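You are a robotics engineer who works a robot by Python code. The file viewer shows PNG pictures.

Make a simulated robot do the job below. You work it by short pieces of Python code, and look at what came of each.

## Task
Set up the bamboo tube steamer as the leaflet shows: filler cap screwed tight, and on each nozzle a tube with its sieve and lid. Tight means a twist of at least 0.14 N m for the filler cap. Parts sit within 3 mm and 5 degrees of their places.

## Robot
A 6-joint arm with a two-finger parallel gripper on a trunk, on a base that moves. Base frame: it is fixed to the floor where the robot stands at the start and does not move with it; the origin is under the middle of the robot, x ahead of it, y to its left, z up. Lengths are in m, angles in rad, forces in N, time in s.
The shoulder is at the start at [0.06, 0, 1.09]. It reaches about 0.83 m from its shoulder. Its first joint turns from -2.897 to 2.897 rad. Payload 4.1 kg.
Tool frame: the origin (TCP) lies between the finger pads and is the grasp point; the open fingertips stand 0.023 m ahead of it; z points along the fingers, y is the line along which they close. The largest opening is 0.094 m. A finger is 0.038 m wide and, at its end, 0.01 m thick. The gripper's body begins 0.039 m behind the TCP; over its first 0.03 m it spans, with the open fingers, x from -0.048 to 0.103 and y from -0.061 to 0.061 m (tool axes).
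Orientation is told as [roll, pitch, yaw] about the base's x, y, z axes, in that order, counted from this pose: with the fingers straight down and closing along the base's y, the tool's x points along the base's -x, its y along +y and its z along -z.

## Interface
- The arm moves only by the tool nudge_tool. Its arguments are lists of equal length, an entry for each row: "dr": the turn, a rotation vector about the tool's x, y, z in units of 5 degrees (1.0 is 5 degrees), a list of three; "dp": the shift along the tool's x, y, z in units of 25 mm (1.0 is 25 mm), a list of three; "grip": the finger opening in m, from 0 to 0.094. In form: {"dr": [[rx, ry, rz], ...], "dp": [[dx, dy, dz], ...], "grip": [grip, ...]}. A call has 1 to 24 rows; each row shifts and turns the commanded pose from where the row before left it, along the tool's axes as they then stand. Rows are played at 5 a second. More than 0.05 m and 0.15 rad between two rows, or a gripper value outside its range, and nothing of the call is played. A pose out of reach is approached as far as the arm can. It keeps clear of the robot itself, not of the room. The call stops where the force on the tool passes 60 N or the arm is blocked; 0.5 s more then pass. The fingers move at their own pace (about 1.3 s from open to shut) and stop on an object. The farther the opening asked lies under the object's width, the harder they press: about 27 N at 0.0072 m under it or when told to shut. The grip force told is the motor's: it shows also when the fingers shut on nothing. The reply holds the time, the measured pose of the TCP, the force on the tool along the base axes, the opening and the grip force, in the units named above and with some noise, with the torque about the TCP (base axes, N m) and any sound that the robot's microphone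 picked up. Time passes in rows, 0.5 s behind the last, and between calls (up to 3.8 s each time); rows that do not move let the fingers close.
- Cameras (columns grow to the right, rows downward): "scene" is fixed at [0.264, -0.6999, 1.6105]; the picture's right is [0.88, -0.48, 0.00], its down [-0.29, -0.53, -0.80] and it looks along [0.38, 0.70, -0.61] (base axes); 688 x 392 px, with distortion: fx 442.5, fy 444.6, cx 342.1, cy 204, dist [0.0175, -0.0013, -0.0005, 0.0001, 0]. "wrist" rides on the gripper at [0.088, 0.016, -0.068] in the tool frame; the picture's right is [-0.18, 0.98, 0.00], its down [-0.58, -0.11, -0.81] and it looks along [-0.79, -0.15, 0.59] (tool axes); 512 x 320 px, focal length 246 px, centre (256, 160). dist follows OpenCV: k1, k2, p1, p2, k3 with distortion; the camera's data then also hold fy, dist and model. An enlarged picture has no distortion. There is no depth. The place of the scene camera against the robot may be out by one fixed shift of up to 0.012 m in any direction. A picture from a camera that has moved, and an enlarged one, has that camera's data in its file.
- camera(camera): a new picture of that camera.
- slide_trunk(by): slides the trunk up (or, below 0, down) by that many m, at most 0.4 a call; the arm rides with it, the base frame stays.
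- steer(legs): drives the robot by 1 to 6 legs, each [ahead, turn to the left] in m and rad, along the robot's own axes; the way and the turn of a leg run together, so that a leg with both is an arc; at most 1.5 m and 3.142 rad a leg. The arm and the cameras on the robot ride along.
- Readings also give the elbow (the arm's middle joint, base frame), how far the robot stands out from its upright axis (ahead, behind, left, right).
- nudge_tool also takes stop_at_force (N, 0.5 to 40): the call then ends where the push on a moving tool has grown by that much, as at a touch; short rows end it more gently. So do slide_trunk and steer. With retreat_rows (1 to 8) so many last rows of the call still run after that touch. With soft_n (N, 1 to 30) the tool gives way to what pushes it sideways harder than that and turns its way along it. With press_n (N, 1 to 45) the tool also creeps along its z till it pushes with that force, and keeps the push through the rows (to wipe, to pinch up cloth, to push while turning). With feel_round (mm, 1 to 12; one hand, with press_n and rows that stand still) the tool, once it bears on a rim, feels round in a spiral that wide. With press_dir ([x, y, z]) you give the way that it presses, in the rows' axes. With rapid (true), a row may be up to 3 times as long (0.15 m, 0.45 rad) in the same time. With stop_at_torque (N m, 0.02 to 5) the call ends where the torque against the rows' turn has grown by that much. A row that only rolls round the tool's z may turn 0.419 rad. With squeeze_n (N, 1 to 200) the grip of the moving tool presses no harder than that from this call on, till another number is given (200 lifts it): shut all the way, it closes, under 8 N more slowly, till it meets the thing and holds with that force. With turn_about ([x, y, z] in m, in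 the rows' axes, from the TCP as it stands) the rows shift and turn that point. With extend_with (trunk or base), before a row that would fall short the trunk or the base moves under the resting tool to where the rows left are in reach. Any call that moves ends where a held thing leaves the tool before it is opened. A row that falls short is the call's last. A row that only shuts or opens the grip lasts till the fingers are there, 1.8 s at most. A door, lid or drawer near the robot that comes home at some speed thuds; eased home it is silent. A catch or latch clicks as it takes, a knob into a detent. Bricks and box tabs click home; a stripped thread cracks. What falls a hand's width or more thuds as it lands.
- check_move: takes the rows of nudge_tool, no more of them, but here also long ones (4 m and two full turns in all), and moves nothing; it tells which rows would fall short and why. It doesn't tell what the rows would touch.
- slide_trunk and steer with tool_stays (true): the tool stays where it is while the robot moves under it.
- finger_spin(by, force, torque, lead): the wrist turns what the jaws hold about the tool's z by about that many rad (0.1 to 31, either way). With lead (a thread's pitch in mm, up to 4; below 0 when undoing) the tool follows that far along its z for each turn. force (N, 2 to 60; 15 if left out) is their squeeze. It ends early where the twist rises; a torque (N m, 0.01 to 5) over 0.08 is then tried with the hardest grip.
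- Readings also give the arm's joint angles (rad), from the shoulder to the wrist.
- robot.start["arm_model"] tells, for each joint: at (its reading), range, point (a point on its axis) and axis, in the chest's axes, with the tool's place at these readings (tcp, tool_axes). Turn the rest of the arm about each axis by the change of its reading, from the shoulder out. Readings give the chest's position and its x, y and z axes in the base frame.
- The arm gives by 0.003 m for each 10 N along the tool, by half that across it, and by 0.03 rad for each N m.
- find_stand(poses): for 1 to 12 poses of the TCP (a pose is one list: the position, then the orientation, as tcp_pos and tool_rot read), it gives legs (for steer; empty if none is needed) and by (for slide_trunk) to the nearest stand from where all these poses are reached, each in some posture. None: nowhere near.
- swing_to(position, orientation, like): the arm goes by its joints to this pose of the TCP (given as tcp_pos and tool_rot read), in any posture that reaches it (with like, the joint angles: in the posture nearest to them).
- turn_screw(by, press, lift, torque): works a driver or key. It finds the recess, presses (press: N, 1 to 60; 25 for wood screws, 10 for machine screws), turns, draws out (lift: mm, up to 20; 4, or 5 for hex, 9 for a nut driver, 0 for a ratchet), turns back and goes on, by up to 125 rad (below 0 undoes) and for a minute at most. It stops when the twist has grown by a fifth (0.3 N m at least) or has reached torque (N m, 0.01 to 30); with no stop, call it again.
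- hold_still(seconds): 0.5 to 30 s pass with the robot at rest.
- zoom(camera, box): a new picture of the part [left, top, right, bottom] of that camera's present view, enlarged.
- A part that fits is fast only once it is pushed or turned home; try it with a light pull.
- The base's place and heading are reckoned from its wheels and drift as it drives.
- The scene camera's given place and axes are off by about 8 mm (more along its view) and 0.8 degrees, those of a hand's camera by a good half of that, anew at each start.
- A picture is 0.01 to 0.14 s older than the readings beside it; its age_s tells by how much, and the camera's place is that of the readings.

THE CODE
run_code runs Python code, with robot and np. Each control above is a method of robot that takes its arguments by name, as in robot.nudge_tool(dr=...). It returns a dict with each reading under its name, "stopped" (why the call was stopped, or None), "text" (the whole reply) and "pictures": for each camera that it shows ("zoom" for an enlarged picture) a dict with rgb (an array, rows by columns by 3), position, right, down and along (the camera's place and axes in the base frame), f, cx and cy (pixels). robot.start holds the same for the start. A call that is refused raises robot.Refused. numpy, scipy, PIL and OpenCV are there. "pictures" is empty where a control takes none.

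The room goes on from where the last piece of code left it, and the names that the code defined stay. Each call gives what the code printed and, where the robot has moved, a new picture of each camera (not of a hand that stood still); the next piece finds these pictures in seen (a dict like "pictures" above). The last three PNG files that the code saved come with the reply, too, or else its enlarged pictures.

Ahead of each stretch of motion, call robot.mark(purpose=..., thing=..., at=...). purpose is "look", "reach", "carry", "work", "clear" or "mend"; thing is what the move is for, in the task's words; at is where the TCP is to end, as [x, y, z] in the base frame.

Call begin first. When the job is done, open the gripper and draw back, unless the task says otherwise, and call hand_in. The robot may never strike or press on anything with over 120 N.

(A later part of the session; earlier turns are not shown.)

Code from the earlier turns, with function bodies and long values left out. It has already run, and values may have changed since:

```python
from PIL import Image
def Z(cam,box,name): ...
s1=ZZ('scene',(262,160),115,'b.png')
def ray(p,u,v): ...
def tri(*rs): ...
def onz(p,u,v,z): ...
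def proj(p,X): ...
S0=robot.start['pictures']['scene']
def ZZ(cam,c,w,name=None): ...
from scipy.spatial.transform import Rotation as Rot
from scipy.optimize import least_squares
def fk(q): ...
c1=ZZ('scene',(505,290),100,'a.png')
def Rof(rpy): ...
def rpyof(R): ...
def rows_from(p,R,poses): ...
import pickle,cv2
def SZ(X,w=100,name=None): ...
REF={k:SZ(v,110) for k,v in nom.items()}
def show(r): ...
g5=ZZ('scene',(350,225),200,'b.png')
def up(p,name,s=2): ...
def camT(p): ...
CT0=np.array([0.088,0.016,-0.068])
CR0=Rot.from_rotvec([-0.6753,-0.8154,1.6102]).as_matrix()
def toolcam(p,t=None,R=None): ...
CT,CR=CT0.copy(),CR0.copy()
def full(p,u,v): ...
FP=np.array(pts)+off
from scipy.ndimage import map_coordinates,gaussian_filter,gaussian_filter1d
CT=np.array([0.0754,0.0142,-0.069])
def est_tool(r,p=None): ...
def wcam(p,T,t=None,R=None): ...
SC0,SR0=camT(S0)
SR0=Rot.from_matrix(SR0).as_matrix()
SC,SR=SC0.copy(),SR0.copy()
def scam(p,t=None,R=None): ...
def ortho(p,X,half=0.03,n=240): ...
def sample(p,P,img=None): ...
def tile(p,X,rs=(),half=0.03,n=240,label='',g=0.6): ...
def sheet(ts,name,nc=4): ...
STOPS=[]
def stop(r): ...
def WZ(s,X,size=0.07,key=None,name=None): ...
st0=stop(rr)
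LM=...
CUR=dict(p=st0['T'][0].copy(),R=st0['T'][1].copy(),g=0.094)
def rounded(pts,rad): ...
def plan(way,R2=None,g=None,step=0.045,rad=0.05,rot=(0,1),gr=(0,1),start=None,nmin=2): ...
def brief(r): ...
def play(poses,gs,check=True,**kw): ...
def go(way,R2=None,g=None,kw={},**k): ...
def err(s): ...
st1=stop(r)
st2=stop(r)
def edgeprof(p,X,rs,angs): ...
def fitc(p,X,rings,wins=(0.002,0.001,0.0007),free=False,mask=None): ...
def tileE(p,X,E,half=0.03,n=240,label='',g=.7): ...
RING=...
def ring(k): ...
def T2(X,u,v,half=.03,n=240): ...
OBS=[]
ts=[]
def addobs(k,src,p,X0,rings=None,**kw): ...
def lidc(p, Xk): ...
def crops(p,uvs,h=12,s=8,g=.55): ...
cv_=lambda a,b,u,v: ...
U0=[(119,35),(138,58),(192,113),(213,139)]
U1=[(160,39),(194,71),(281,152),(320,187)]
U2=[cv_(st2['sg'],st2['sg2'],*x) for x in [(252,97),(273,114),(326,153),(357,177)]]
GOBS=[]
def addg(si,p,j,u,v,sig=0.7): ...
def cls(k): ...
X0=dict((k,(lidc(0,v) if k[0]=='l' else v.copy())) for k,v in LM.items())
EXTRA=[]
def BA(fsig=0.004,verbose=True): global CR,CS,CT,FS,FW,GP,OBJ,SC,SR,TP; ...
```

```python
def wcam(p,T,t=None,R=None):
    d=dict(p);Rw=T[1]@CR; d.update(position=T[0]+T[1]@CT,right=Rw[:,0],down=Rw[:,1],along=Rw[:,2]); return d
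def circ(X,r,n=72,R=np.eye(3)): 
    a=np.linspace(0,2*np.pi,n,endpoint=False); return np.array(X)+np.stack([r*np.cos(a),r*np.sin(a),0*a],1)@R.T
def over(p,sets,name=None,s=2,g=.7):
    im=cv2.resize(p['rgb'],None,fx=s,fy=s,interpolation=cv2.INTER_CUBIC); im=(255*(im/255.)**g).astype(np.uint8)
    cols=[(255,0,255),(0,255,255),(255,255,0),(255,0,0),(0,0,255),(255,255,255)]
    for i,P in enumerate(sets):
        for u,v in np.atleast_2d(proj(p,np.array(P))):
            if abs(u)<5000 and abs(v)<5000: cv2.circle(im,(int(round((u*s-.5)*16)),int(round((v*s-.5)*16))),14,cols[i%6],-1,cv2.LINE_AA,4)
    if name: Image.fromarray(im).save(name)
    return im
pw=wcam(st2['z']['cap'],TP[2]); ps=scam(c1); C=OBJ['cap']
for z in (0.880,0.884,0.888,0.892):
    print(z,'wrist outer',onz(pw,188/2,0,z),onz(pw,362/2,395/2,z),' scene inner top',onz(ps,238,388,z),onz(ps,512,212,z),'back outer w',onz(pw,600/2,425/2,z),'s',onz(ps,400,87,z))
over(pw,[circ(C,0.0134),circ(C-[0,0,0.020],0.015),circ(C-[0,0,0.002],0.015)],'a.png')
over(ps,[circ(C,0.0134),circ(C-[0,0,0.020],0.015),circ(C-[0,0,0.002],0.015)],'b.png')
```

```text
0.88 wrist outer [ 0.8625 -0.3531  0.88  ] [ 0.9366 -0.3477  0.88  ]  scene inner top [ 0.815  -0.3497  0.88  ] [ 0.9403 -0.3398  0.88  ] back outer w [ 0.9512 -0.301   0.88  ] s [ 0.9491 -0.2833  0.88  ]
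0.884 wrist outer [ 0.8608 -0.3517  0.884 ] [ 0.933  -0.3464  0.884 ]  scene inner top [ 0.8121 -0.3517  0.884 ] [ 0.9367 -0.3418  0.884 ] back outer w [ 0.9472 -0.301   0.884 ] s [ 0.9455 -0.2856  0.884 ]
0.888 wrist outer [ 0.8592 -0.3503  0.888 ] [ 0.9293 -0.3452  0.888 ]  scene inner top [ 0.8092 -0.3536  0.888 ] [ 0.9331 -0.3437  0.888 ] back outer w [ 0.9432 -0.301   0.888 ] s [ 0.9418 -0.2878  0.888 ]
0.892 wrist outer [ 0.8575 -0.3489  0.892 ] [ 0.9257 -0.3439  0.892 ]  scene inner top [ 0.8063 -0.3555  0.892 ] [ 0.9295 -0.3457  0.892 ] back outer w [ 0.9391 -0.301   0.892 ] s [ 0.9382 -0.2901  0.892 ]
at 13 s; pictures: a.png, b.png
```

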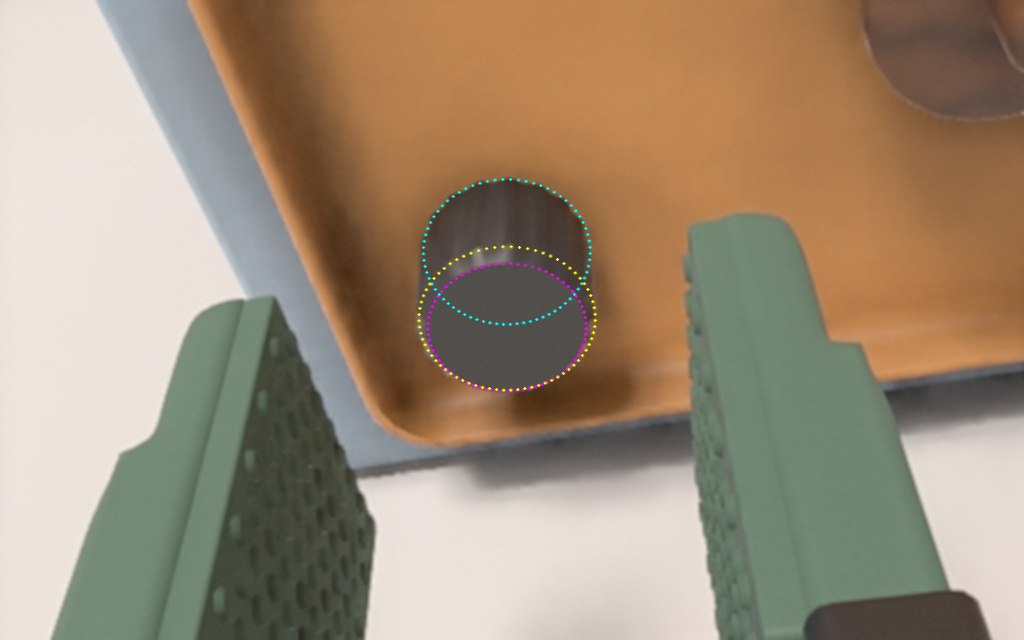

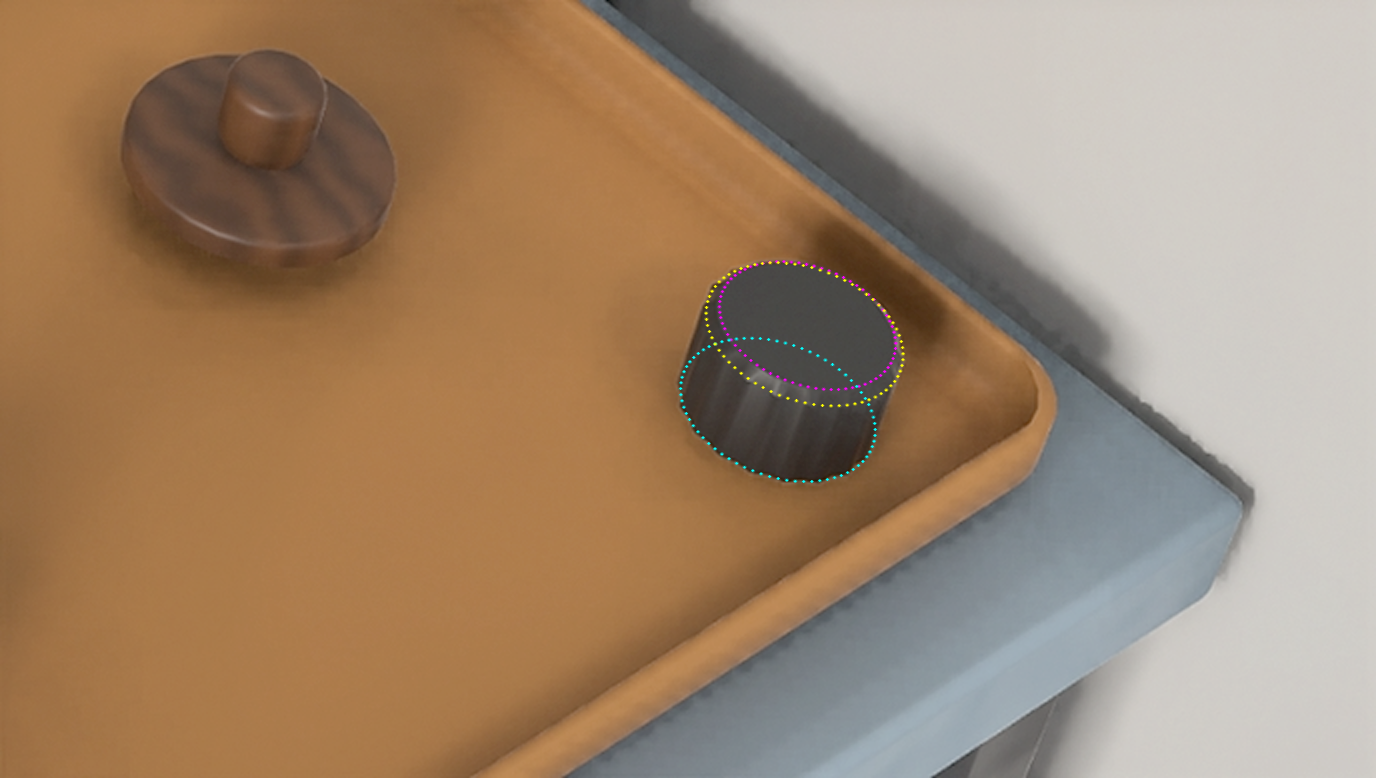

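```python
CUR['p'],CUR['R']=TP[2][0].copy(),TP[2][1].copy()
Rcap=Rof([0,-0.11,0.075])
Pcap=np.array([C[0],C[1],0.8872])-Rcap@[-0.005,-0.0007,0.017]; print(Pcap)
robot.mark(purpose='reach',thing='filler cap',at=Pcap.tolist())
r=go([Pcap+[0,0,0.04],Pcap+[0,0,0.018]],Rcap,0.0355,step=0.02,rad=0.02,rot=(0,.7),gr=(0,.5))
st3=stop(r);err(st3); ts=[]
p=WZ(st3,C,size=0.07,key='cap'); X=addobs('cap',3,p,C)
print('cap in tool',(X-[0,0,0.0065]-st3['T'][0])@st3['T'][1])
T=st3['T'];w=r['gripper_width']/2
foot=np.array([T[0]+T[1]@[x,y,0.0235]-[0,0,0.0135] for x in np.linspace(-.019,.019,20) for y in(-w,-w-.0105,w)])
over(p,[circ(X,0.0134),foot],'a.png')
st3['sg']=SZ(T[0]+[-0.01,0,0.005],120);up(st3['sg'],'b.png')
```

```text
[ 0.9066 -0.3152  0.9035]
{'time_s': 14.3, 'tcp_pos': [0.9058, -0.3156, 0.9195], 'tool_rot': [0.005, -0.114, 0.079], 'contact_force': [-0.3, -0.2, -0.3], 'moment': [0.02, 0.0, 0.0], 'gripper_width': 0.0362, 'gripper_force': 0.0, 'joint angles': [0.445, 1.288, 0.0, 0.531, 0.059, 1.225, -0.485], 'chest position': [0.229, -0.0773, 1.0901], 'stopped': None}
   ["joints allow a turn about the tool's z of: [3.491, -2.443]"]
meas [ 0.9067 -0.3164  0.9205] [ 0.0054 -0.1155  0.078 ] meas-cmd mm [ 0.0484 -1.1724 -1.0212] rot [ 0.0058 -0.0051  0.0036]
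cap 3 [ 0.9128 -0.3156  0.8937] 1.026 58 0.049
cap in tool [-0.0023  0.0001  0.0339]
at 14 s; pictures: scene, wrist, a.png, b.png
```

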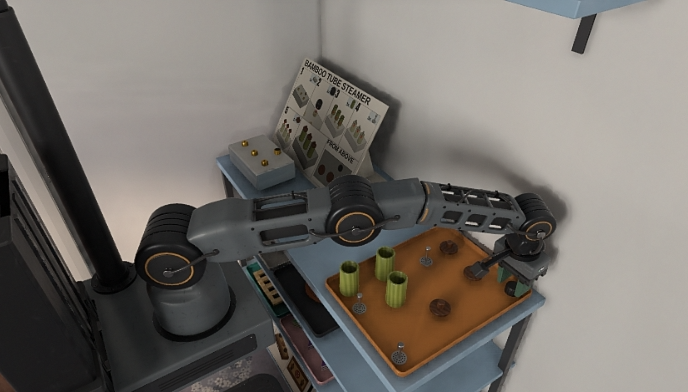

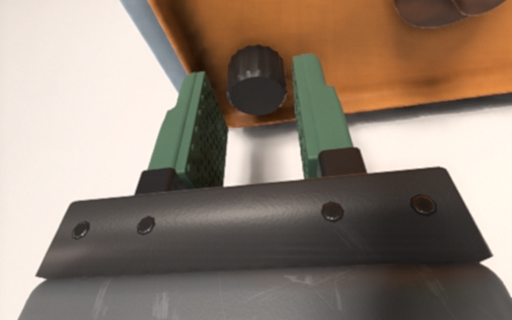

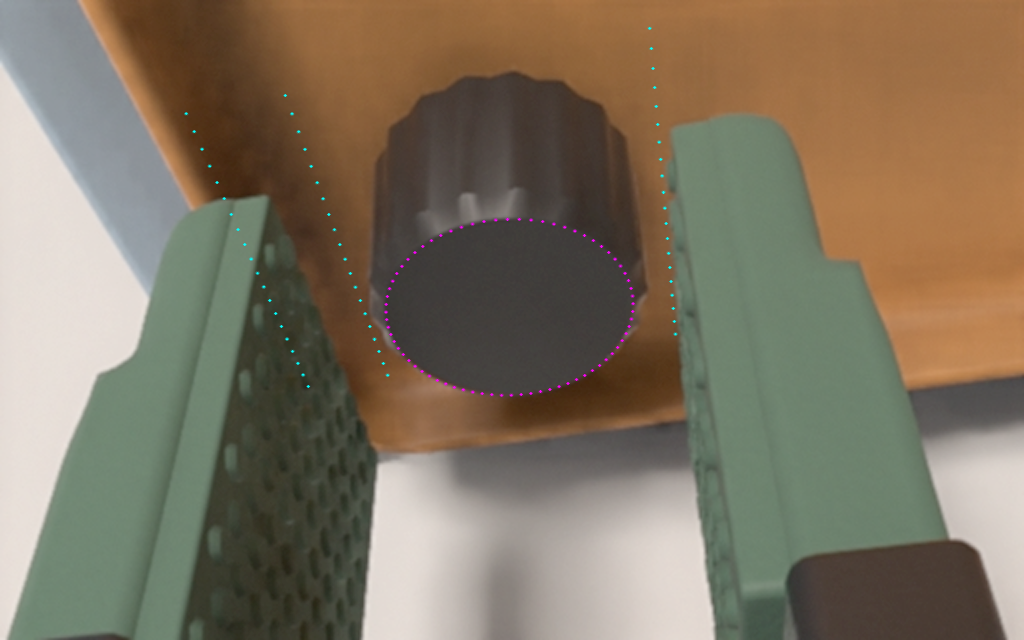

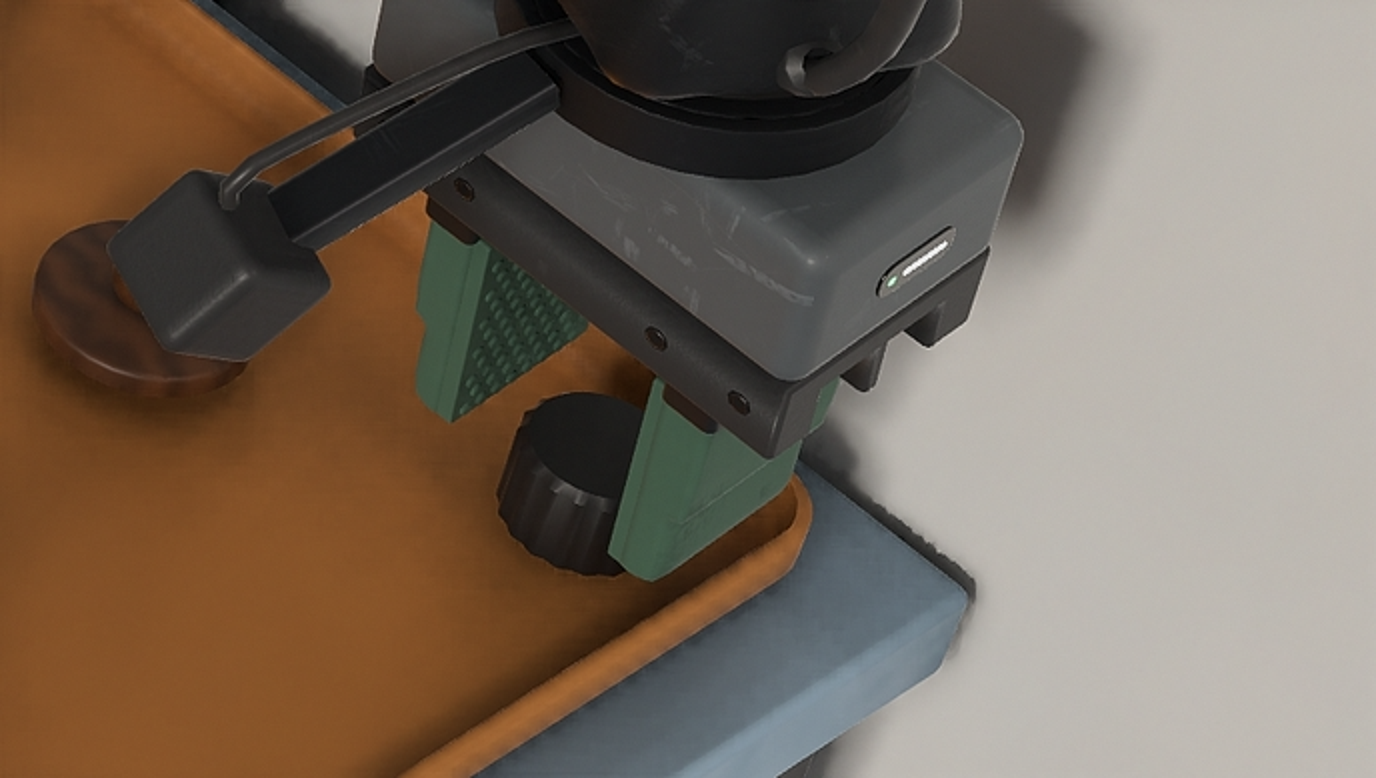

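```python
CUR['R']=Rot.from_rotvec([0.0051,-0.0035,0.0025]).as_matrix()@CUR['R']; CUR['p']=CUR['p']-[0,0.00066,0.00017]
r=go([CUR['p']+[0,0.0009,-0.004],CUR['p']+[0,0.0009,-0.0168]],step=0.005,rad=0.002,kw=dict(stop_at_force=4))
def grip(g,**kw):
    r=robot.nudge_tool(dr=[[0,0,0]],dp=[[0,0,0]],grip=[g],**kw); CUR['g']=g; brief(r); return r
if not r['stopped']:
    r=grip(0.018)
st4=stop(r);err(st4); ts=[]
p=WZ(st4,C,size=0.07,key='cap'); X,sc,E,res=fitc(p,C,ring('cap'),free=True);print(X,sc,res)
capT=(X-st4['T'][0])@st4['T'][1]; capA=np.array([0,0,1.])@st4['T'][1]; print(capT,capA)
over(p,[circ(X,0.0134),circ(X-[0,0,.02],0.015)],'a.png')
```

```text
{'time_s': 15.8, 'tcp_pos': [0.905, -0.3136, 0.9038], 'tool_rot': [0.005, -0.114, 0.079], 'contact_force': [-0.4, 0.6, 0.0], 'moment': [0.01, 0.01, -0.03], 'gripper_width': 0.0362, 'gripper_force': 0.1, 'joint angles': [0.443, 1.304, 0.0, 0.546, 0.059, 1.192, -0.483], 'chest position': [0.2291, -0.0773, 1.0901], 'stopped': None}
   ["joints allow a turn about the tool's z of: [3.491, -2.443]"]
{'time_s': 16.6, 'tcp_pos': [0.905, -0.3137, 0.9039], 'tool_rot': [0.005, -0.114, 0.079], 'contact_force': [0.0, 0.4, 0.4], 'moment': [0.02, -0.01, 0.01], 'gripper_width': 0.0288, 'gripper_force': 27.0, 'joint angles': [0.443, 1.306, 0.0, 0.543, 0.059, 1.192, -0.483], 'chest position': [0.229, -0.0773, 1.0901], 'stopped': None}
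   ['mean force: [-0.18, 0.07, 0.06]', "joints allow a turn about the tool's z of: [3.491, -2.443]"]
meas [ 0.9062 -0.3144  0.9045] [ 0.0056 -0.1156  0.078 ] meas-cmd mm [-0.3979  0.5991 -0.0967] rot [ 0.0009 -0.0017  0.0011]
[ 0.9127 -0.314   0.8937] 1.0386454826544307 4.813476680561642e-05
[-0.0052 -0.0001  0.0115] [-0.1154  0.0056 -0.9933]
at 17 s; pictures: scene, wrist, a.png
```

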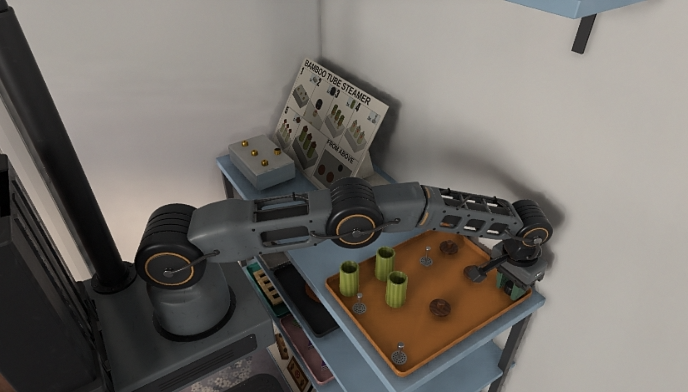

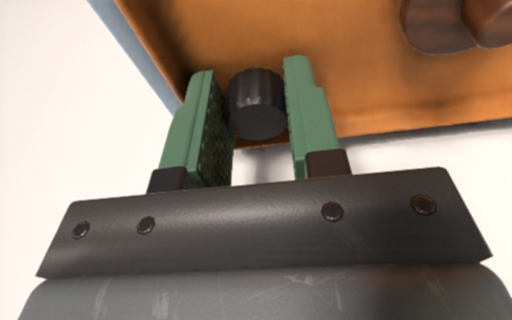

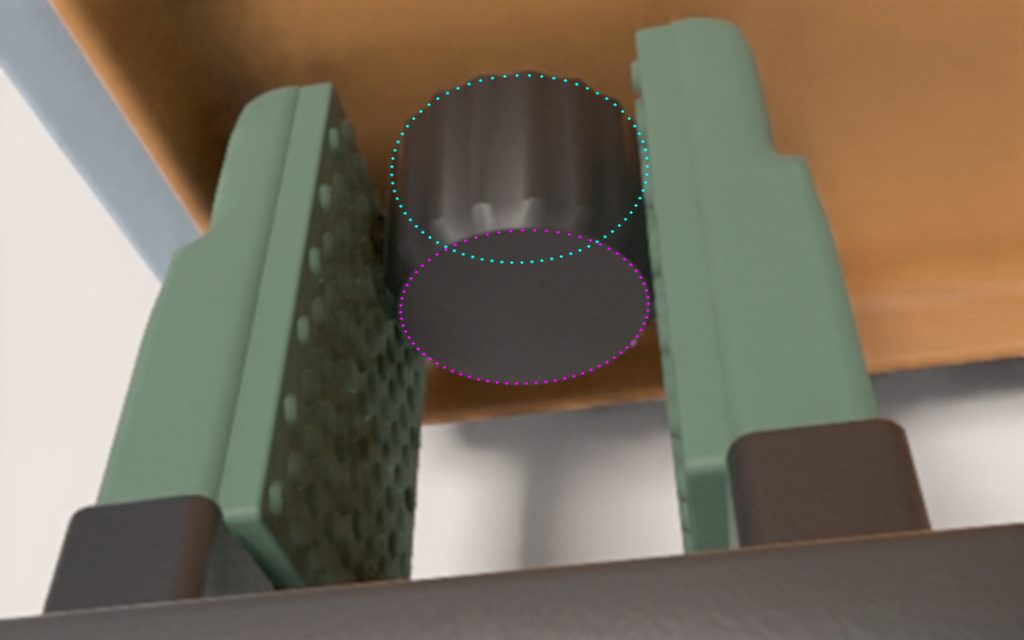

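```python
ps=scam(s1); zs=0.870
c=onz(ps,325,377,zs);print(c,[proj(ps,c+[0,0,h]) for h in(0.05,0.055,0.06)])
zt=zs+0.055
for n,u,v in [('n1',240,84),('n2',297,139),('n3',358,198),('fil',433,130)]:
    X0[n]=onz(ps,u,v,zt+0.016);print(n,X0[n])
for n,u,v in [('c',311,282),('c',537,201),('c',352,40),('c',141,108)]: print(n,onz(ps,u,v,zt))
S=scam(S0)
a=onz(S,341,207,zs);b=onz(ps,560,259,zs);print('leaflet foot',a,b, onz(S,394,185,zs))
d=(b-a)/np.linalg.norm(b-a)
o,v=ray(S,388.5,108);t=((a-o)@d)/(v@d);top=o+v*t;print('top near',top)
print('top far',onz(S,305,57,top[2]))
pb=scam(REF['box'])
over(pb,[np.vstack([circ(X0[n],0.003,16) for n in('n1','n2','n3')]+[circ(X0['fil'],0.008,24)]),np.vstack([circ(X0[n]-[0,0,.016],0.0105,24) for n in('n1','n2','n3','fil')])],'a.png')
```

```text
[0.5565 0.3076 0.87  ] [array([312.9062, 291.431 ]), array([311.6639, 282.6408]), array([310.4154, 273.807 ])]
n1 [0.5801 0.4742 0.941 ]
n2 [0.5873 0.4085 0.941 ]
n3 [0.5945 0.3425 0.941 ]
fil [0.6501 0.3844 0.941 ]
c [0.5564 0.3083 0.925 ]
c [0.6784 0.3226 0.925 ]
c [0.6558 0.5185 0.925 ]
c [0.5341 0.5026 0.925 ]
leaflet foot [0.7285 0.1296 0.87  ] [0.6983 0.3474 0.87  ] [0.9145 0.1466 0.87  ]
top near [0.8781 0.1503 1.1206]
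top far [0.8444 0.5859 1.1206]
at 17 s; pictures: a.png
```

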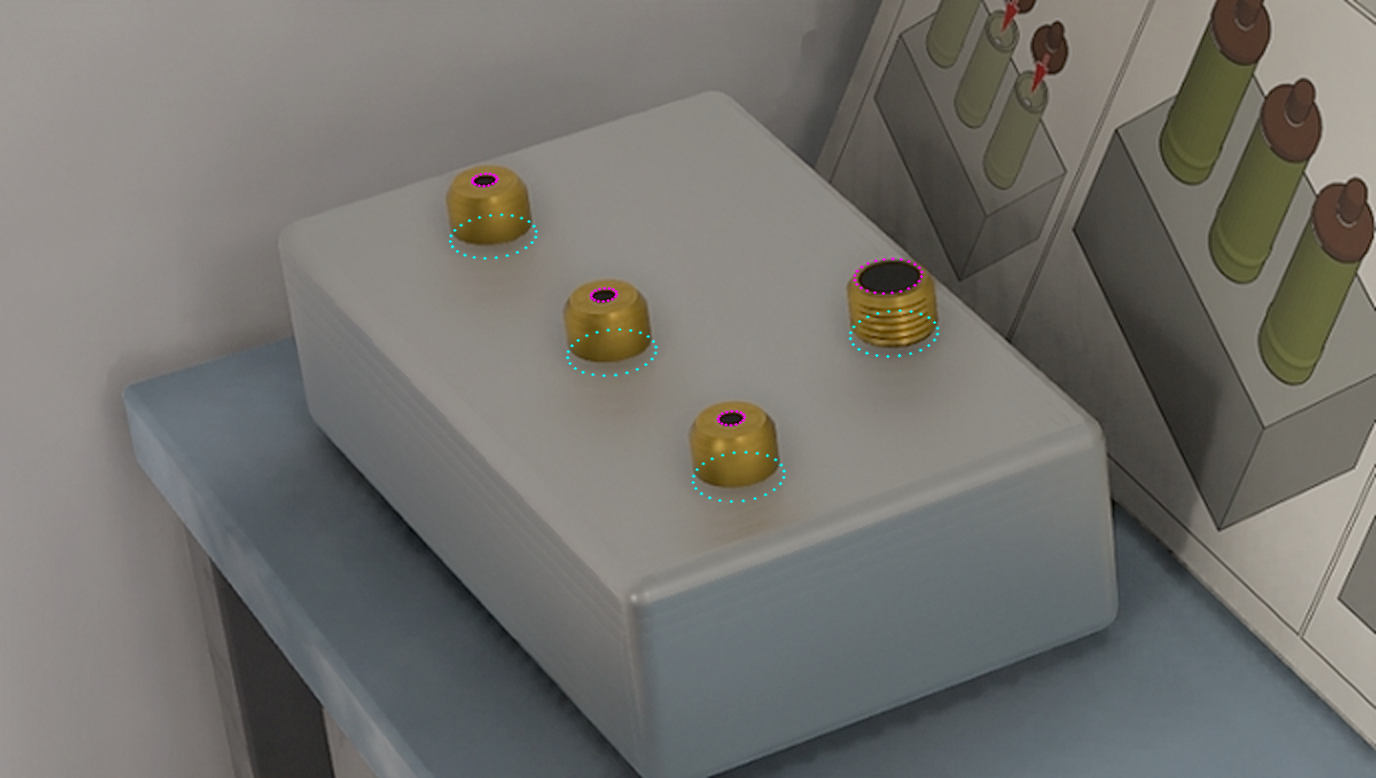

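```python
for n,u,v,h in [('n1',240,84,.012),('n2',297,139,.012),('n3',358,198,.012),('fil',433,130,.014)]: X0[n]=onz(ps,u,v,zt+h)
RING['n']=[(0.0028,0,0,357)];RING['f']=[(0.0072,0,0,357)]
ts=[]
for n in('n1','n2','n3','fil'):
    REF[n]=ZZ('scene',proj(scam(S0),X0[n]),100)
    addobs(n,'S',scam(REF[n]),X0[n],wins=(0.0015,0.001))
sheet(ts,'a.png')
for P,yaw in [([0.64,0.30,1.04],1.2),([0.64,0.34,1.03],1.3),([0.645,0.36,1.02],1.4),([0.648,0.37,1.02],1.4),([0.651,0.381,0.978],1.6)]:
    c=wcam(st4['q'],(np.array(P),Rof([0,-0.115,yaw])));print(P,yaw,proj(c,np.array([X0[n] for n in('n1','n2','n3','fil')])).round().tolist())
```

```text
n1 S [0.5817 0.4807 0.937 ] 1.005 120 0.079
n2 S [0.589  0.4144 0.937 ] 1.019 120 0.049
n3 S [0.5961 0.3486 0.937 ] 1.006 120 0.104
fil S [0.6512 0.3868 0.939 ] 1.041 120 0.065
[0.64, 0.3, 1.04] 1.2 [[390.0, 120.0], [372.0, 83.0], [343.0, 27.0], [294.0, 94.0]]
[0.64, 0.34, 1.03] 1.3 [[372.0, 114.0], [356.0, 68.0], [328.0, -12.0], [268.0, 74.0]]
[0.645, 0.36, 1.02] 1.4 [[365.0, 116.0], [355.0, 63.0], [337.0, -38.0], [259.0, 61.0]]
[0.648, 0.37, 1.02] 1.4 [[369.0, 109.0], [360.0, 50.0], [342.0, -65.0], [258.0, 48.0]]
[0.651, 0.381, 0.978] 1.6 [[357.0, 154.0], [367.0, 100.0], [388.0, -24.0], [256.0, 81.0]]
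at 17 s; pictures: a.png
```

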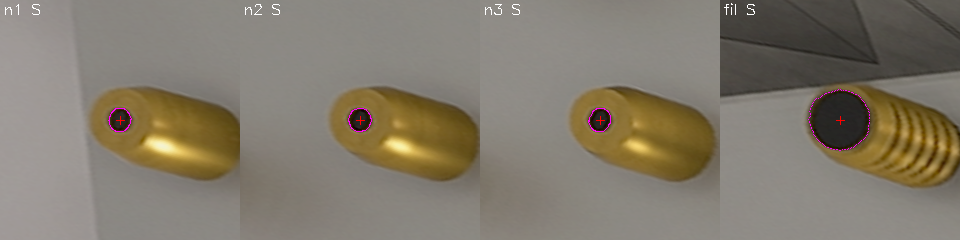

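```python
def Rz(a): return Rot.from_rotvec([0,0,a]).as_matrix()
Rg=st4['T'][1]
Rf=Rz(1.6-0.078)@Rg
Pf=X0['fil']+[0,0,0.018]-Rf@capT; print(Pf)
robot.mark(purpose='carry',thing='filler cap',at=Pf.tolist())
r=go([[0.903,-0.314,0.975],[0.72,0.0,1.06],[Pf[0],Pf[1],1.06],[Pf[0],Pf[1],1.015]],Rf,rad=[0.05,0.15,0.08],rot=(.1,.92),step=0.048)
st5=stop(r);err(st5)
tw=[]
for n in('n1','n2','n3','fil'):
    p=WZ(st5,X0[n],size=0.05,key=n)
    if p is not None: tw.append(tile(p,X0[n],label=n,g=.9))
sheet(tw,'a.png')
st5['sg']=ZZ('scene',proj(scam(S0),st5['T'][0]+[0,0,-0.005]),110);up(st5['sg'],'b.png')
```

```text
[0.6513 0.381  0.9678]
{'time_s': 21.0, 'tcp_pos': [0.6512, 0.3815, 1.0141], 'tool_rot': [0.004, -0.113, 1.601], 'contact_force': [-0.2, 0.6, 0.9], 'moment': [-0.02, 0.04, 0.01], 'gripper_width': 0.0288, 'gripper_force': 26.8, 'joint angles': [-0.819, 0.771, 0.0, 1.206, 0.089, 1.082, -0.766], 'chest position': [0.229, -0.077, 1.0901], 'stopped': None}
   ["joints allow a turn about the tool's z of: [3.665, -2.094]"]
meas [0.651  0.382  1.0142] [ 0.0047 -0.1148  1.6017] meas-cmd mm [-0.2776  0.939  -0.8414] rot [-0.0008 -0.0009  0.0016]
at 21 s; pictures: scene, wrist, a.png, b.png
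```

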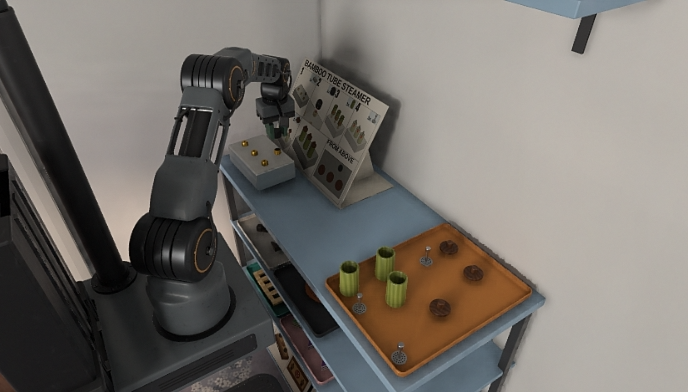

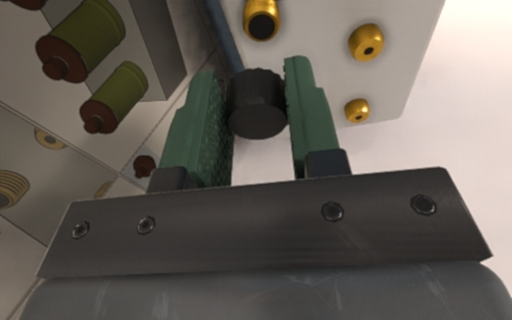

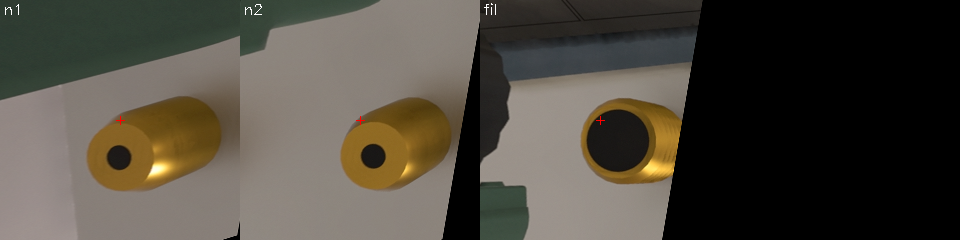

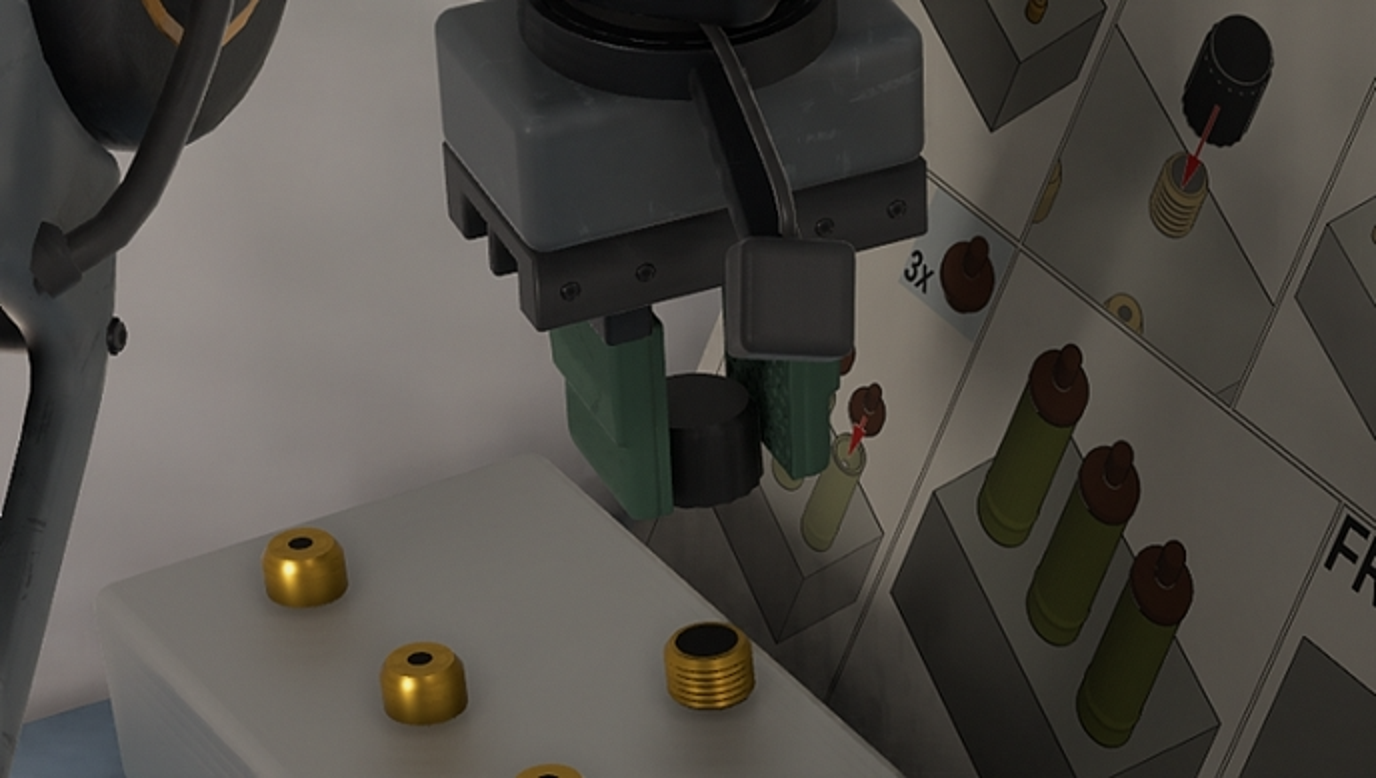

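```python
ts=[]
for n,(u,v) in dict(n1=(119,157),n2=(133,156),fil=(138,140)).items():
    addobs(n,5,wcam(st5['z'][n],st5['T']),T2(X0[n],u,v),wins=(0.0015,0.001))
for o in OBS:
    if o['k'][0]=='n': o['ssig']=0.03
    if o['k']=='fil': o['ssig']=0.015
U5=[(570/2,291/2),(646/2,272/2),(825/2,226/2),(897/2,209/2)];U3=[(463/2,188/2),(655/2,339/2),(738/2,403/2)]
sheet(crops(st5['sg'],U5,g=.4)+crops(st3['sg'],U3),'b.png')
for j,uv in enumerate(U5): addg(5,st5['sg'],j,*uv)
for j,uv in enumerate(U3): addg(3,st3['sg'],j+1,*uv)
sheet(ts,'a.png')
BA()
```

```text
n1 5 [0.5725 0.4814 0.937 ] 1.077 120 0.038
n2 5 [0.5801 0.4117 0.937 ] 1.086 120 0.03
fil 5 [0.646  0.3831 0.939 ] 1.079 120 0.003
fingers [ 0.3 -0.4 -0.4 -0.1 -0.1 -0.9 -0.4  0.5 -0.3  1.6  0.5  0.5  0.2 -0.1  0.   0.4 -0.1  0.4 -0.  -0.3]
cost 18.6 n 110
ct [ 77.4  14.8 -70. ] +- [0.5 0.1 1.1]
cr [ 2.1 -9.2  2.7] +- [0.9 1.2 1.1]
sc [ 11.2 -11.1  14.9] +- [1.7 2.2 2.6]
sr [-9.7  6.7 -0.4] +- [1.  1.2 1. ]
f [-1.6 -1. ] +- [2.1 3.2]
g [ 18.6  48.2  23.5 -28.3  26.6  39.5  21.7 -48.3] +- [0.2 0.3 1.  1.  0.4 0.1 0.1 1.1]
cap [ 912.7 -315.3] +- [0.8 0.4]
fil [645.8 378.3] +- [0.6 0.9]
l1 [ 739.7 -282.2] +- [0.7 0.4]
l2 [ 867.8 -240.2] +- [0.9 0.5]
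l3 [ 872.8 -148.2] +- [0.9 0.6]
n1 [576.1 470.4] +- [0.7 1.1]
n2 [583.5 404.6] +- [0.6 1. ]
n3 [590.7 339. ] +- [0.6 1. ]
s1 [ 594.  -197.5] +- [0.5 0.5]
s2 [ 601.4 -334.6] +- [0.6 0.4]
s3 [ 802.3 -152.8] +- [0.8 0.5]
tA [ 601.1 -140.9] +- [0.5 0.6]
tB [ 693.4 -140.5] +- [0.6 0.6]
tC [ 674.1 -214.3] +- [0.6 0.4]
zcap [ 893.7 1021.8] +- [1.3 6.2]
zfil [ 946. 1032.] +- [ 1.4 11.4]
zl [ 886.3 1030.7] +- [1.4 4.5]
zn [ 944.9 1010.6] +- [ 1.4 14.1]
zs [ 876.5 1022.3] +- [1.4 4.9]
zt [ 944.6 1017.4] +- [1.3 5.1]
0 [ 0.1  0.2  0.2 -0.2 -0.5 -0. ] +- [0.5 0.5 0.5 1.  0.9 0.9]
1 [-0.1 -0.7  0.  -0.  -0.   0.2] +- [0.4 0.4 0.4 1.  0.9 0.9]
2 [-0.3  0.2 -0.4  0.3 -0.2 -0. ] +- [0.4 0.4 0.4 1.1 1.1 1.2]
3 [ 0.   0.3  0.  -0.1  0.3 -0.1] +- [0.5 0.4 0.4 1.2 1.2 1.2]
5 [ 0.2 -0.   0.1 -0.5 -0.4  0.2] +- [0.6 0.6 0.5 1.1 1.1 1.2]
at 21 s; pictures: b.png, a.png
```

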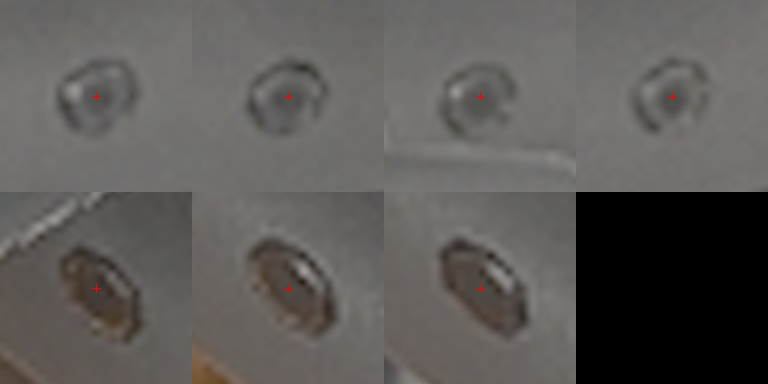

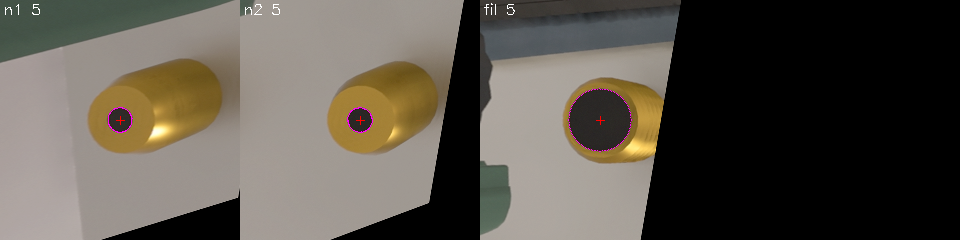

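```python
for k_ in OBJ: X0[k_]=OBJ[k_].copy()
p4=wcam(st4['z']['cap'],st4['T']);X,sc,E,res=fitc(p4,OBJ['cap'],ring('cap'),free=True);capT=(X-st4['T'][0])@st4['T'][1];print(capT,sc)
T=TP[5];Xc=T[0]+T[1]@capT
p=WZ(st5,Xc,key='held');p=wcam(p,T);X,sc,E,res=fitc(p,Xc,ring('cap'),free=True);print(Xc,X,sc)
Xs,sc,E,res=fitc(scam(st5['sg']),Xc,ring('cap'),free=True);print('scene',Xs,sc)
d=OBJ['fil']+[0,0,0.023]-X;print(d)
robot.mark(purpose='carry',thing='filler cap',at=(T[0]+d-[0,0,0.01]).tolist())
r=go([CUR['p']+d*[1,1,.6],CUR['p']+d],step=0.012,rad=0.02)
st6=stop(r);err(st6)
T=st6['T'];Xc=T[0]+T[1]@capT;print(Xc-OBJ['fil'])
st6['sg']=ZZ('scene',proj(scam(S0),T[0]),100)
p=WZ(st6,Xc-[0,0,0.02],size=0.08,key='held')
F=OBJ['fil']
sets=[circ(Xc,0.0135,36),circ(Xc-[0,0,.02],0.015,36),circ(F,0.0074,24),circ(F-[0,0,.014],0.0105,36)]
over(p,sets,'a.png');_=over(scam(st6['sg']),sets,'b.png',g=.5)
```

```text
[-0.0054 -0.0002  0.0115] 1.044100998325265
[0.6511 0.3886 1.0035] [0.6511 0.3883 1.0035] 1.0251437822644773
scene [0.6516 0.3877 1.0035] 1.0055669406710956
[-0.0053 -0.0099 -0.0345]
{'time_s': 22.5, 'tcp_pos': [0.6442, 0.3713, 0.9796], 'tool_rot': [0.004, -0.113, 1.601], 'contact_force': [-1.1, 0.2, -0.8], 'moment': [0.01, 0.0, 0.01], 'gripper_width': 0.0288, 'gripper_force': 27.2, 'joint angles': [-0.815, 0.777, 0.0, 1.306, 0.096, 0.979, -0.78], 'chest position': [0.229, -0.077, 1.0901], 'stopped': None}
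   ["joints allow a turn about the tool's z of: [3.665, -2.094]"]
meas [0.6446 0.3723 0.9795] [ 0.004  -0.1149  1.6008] meas-cmd mm [-1.4263  1.1732 -0.9682] rot [-0.0007 -0.0017  0.0007]
[-0.0013  0.0006  0.0227]
at 23 s; pictures: scene, wrist, a.png, b.png
```

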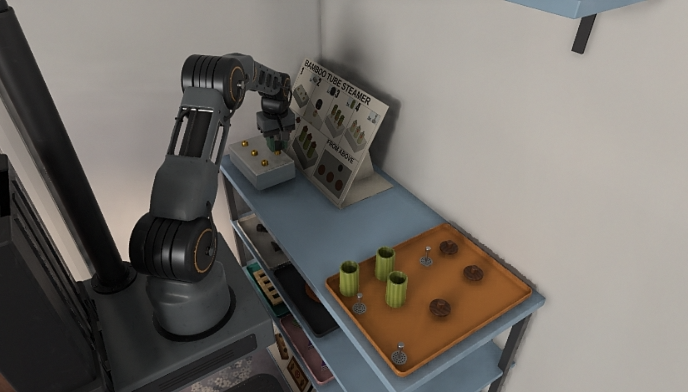

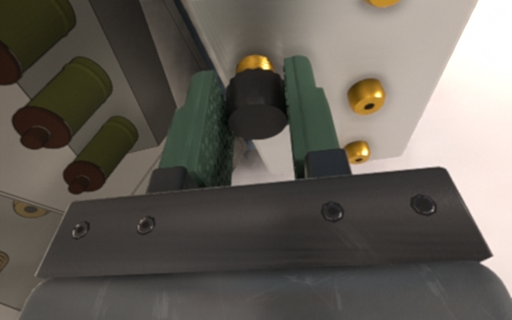

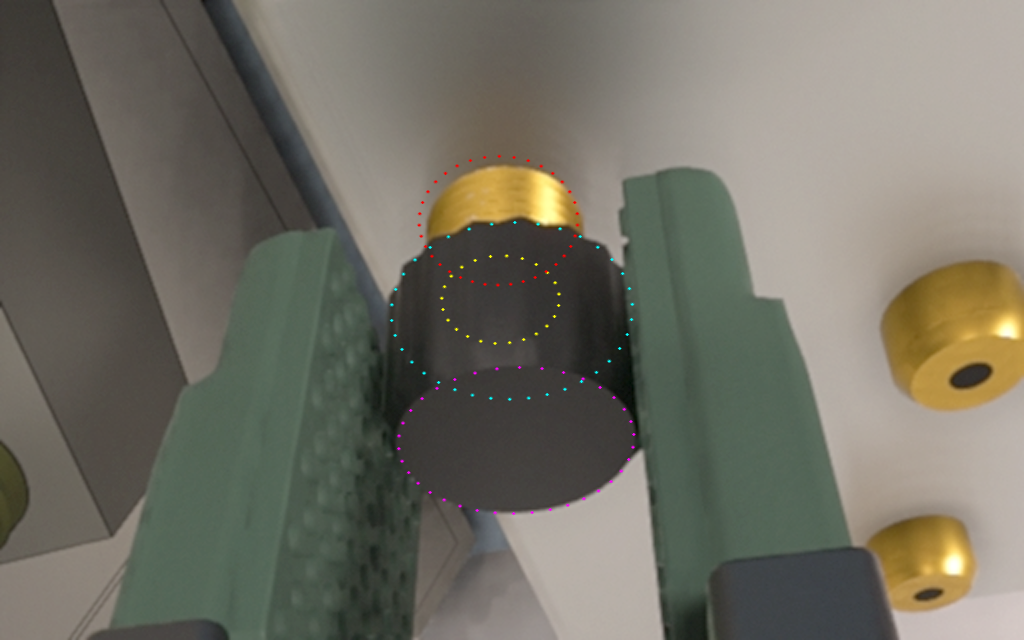

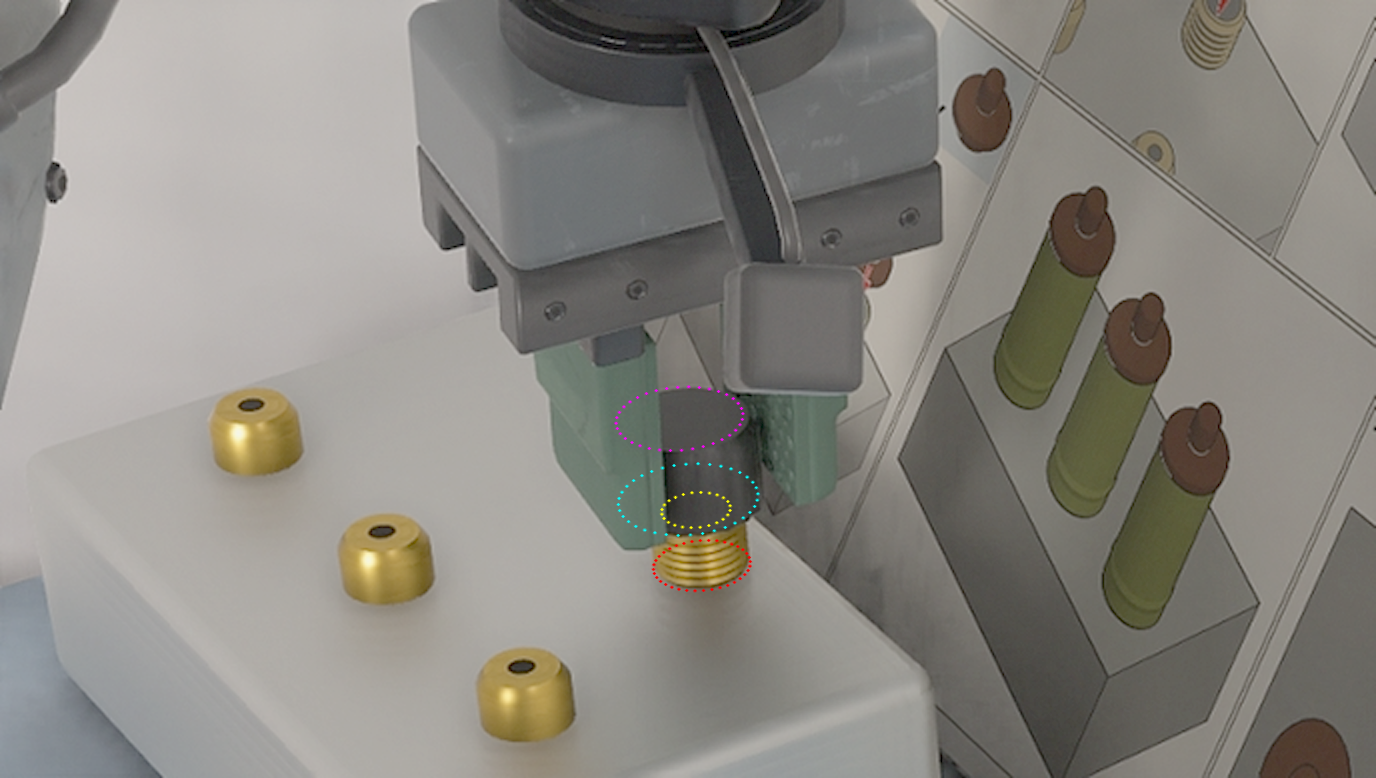

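```python
ts=[]
def obsn(s,ks):
    for n in ks:
        p=WZ(s,OBJ[n],size=0.05,key=n); addobs(n,s['i'],p,OBJ[n],wins=(0.002,0.0015,0.001)); OBS[-1]['ssig']=0.03 if n[0]=='n' else 0.015
obsn(st6,['n1','n2'])
for j,uv in enumerate([(555/2,311/2),(637/2,289/2),(832/2,238/2),(910/2,217/2)]): addg(6,st6['sg'],j,*uv)
BA(verbose=False)
T=TP[6];Xc=T[0]+T[1]@capT;d=OBJ['fil']-Xc;print('offset',d)
if np.hypot(*d[:2])<0.002:
    r=go([CUR['p']+[d[0],d[1],-0.001],CUR['p']+[d[0],d[1],-0.015]],step=0.002,rad=0.001,kw=dict(stop_at_force=3))
    st7=stop(r);T=st7['T'];Xc=T[0]+T[1]@capT;print(Xc-OBJ['fil'])
    st7['sg']=ZZ('scene',proj(scam(S0),T[0]),100)
    p=WZ(st7,Xc-[0,0,0.02],size=0.08,key='held');F=OBJ['fil']
    sets=[circ(Xc,0.0135,36),circ(Xc-[0,0,.02],0.015,36),circ(F-[0,0,.013],0.0102,36)]
    over(p,sets,'a.png');_=over(scam(st7['sg']),sets,'b.png',g=.5)
```

```text
n1 6 [0.5754 0.4708 0.9449] 0.994 120 0.065
n2 6 [0.5826 0.4051 0.9449] 1.01 120 0.034
fingers [ 0.4 -0.5 -0.3 -0.1 -0.1 -0.9 -0.4  0.5 -0.3  1.6  0.5  0.5  0.1 -0.1  0.   0.4 -0.1  0.5 -0.1 -0.3]
cost 19.4 n 124
ct [ 77.5  14.8 -70.1] +- [0.5 0.1 1.1]
cr [ 2.  -9.1  2.6] +- [0.9 1.1 1.1]
sc [ 11.2 -11.4  15.2] +- [1.7 2.1 2.5]
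sr [-9.7  6.9 -0.1] +- [0.9 1.1 0.9]
f [-1.8 -1. ] +- [2.1 3. ]
g [ 18.7  48.2  23.5 -28.4  26.7  39.5  21.7 -48.4] +- [0.2 0.2 1.  1.  0.4 0.1 0.1 1.1]
cap [ 912.6 -315.3] +- [0.8 0.4]
fil [645.4 378.3] +- [0.5 0.8]
l1 [ 739.6 -282.2] +- [0.7 0.4]
l2 [ 867.7 -240.1] +- [0.9 0.5]
l3 [ 872.7 -148.1] +- [0.9 0.6]
n1 [575.8 470.4] +- [0.5 1. ]
n2 [583.1 404.6] +- [0.5 0.8]
n3 [590.3 338.9] +- [0.5 0.9]
s1 [ 593.9 -197.5] +- [0.5 0.5]
s2 [ 601.3 -334.7] +- [0.5 0.4]
s3 [ 802.1 -152.8] +- [0.7 0.5]
tA [ 601.  -140.9] +- [0.5 0.6]
tB [ 693.2 -140.4] +- [0.6 0.6]
tC [ 673.9 -214.3] +- [0.6 0.4]
zcap [ 893.7 1022.1] +- [1.3 6.1]
zfil [ 946.1 1032.2] +- [ 1.3 11.4]
zl [ 886.4 1031. ] +- [1.4 4.4]
zn [ 945.1 1008.3] +- [ 1.3 12. ]
zs [ 876.6 1022.6] +- [1.4 4.9]
zt [ 944.7 1017.7] +- [1.3 5.1]
offset [ 0.0005 -0.0005 -0.0225]
{'time_s': 24.8, 'tcp_pos': [0.6458, 0.3727, 0.9681], 'tool_rot': [0.004, -0.113, 1.601], 'contact_force': [0.5, 0.6, -0.4], 'moment': [-0.01, -0.02, -0.02], 'gripper_width': 0.0288, 'gripper_force': 27.2, 'joint angles': [-0.815, 0.794, 0.0, 1.309, 0.096, 0.958, -0.784], 'chest position': [0.229, -0.0771, 1.0901], 'stopped': "stopped in row 9: the force on the tool changed by as much as was asked; the commanded pose now lies on the row's line, as far along as the tool got"}
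   ["joints allow a turn about the tool's z of: [3.665, -2.094]", "stopped in row 9: the force on the tool changed by as much as was asked; the commanded pose now lies on the row's line, as far along as the tool got"]
[0.0004 0.0014 0.0119]
at 25 s; pictures: scene, wrist, a.png, b.png
```

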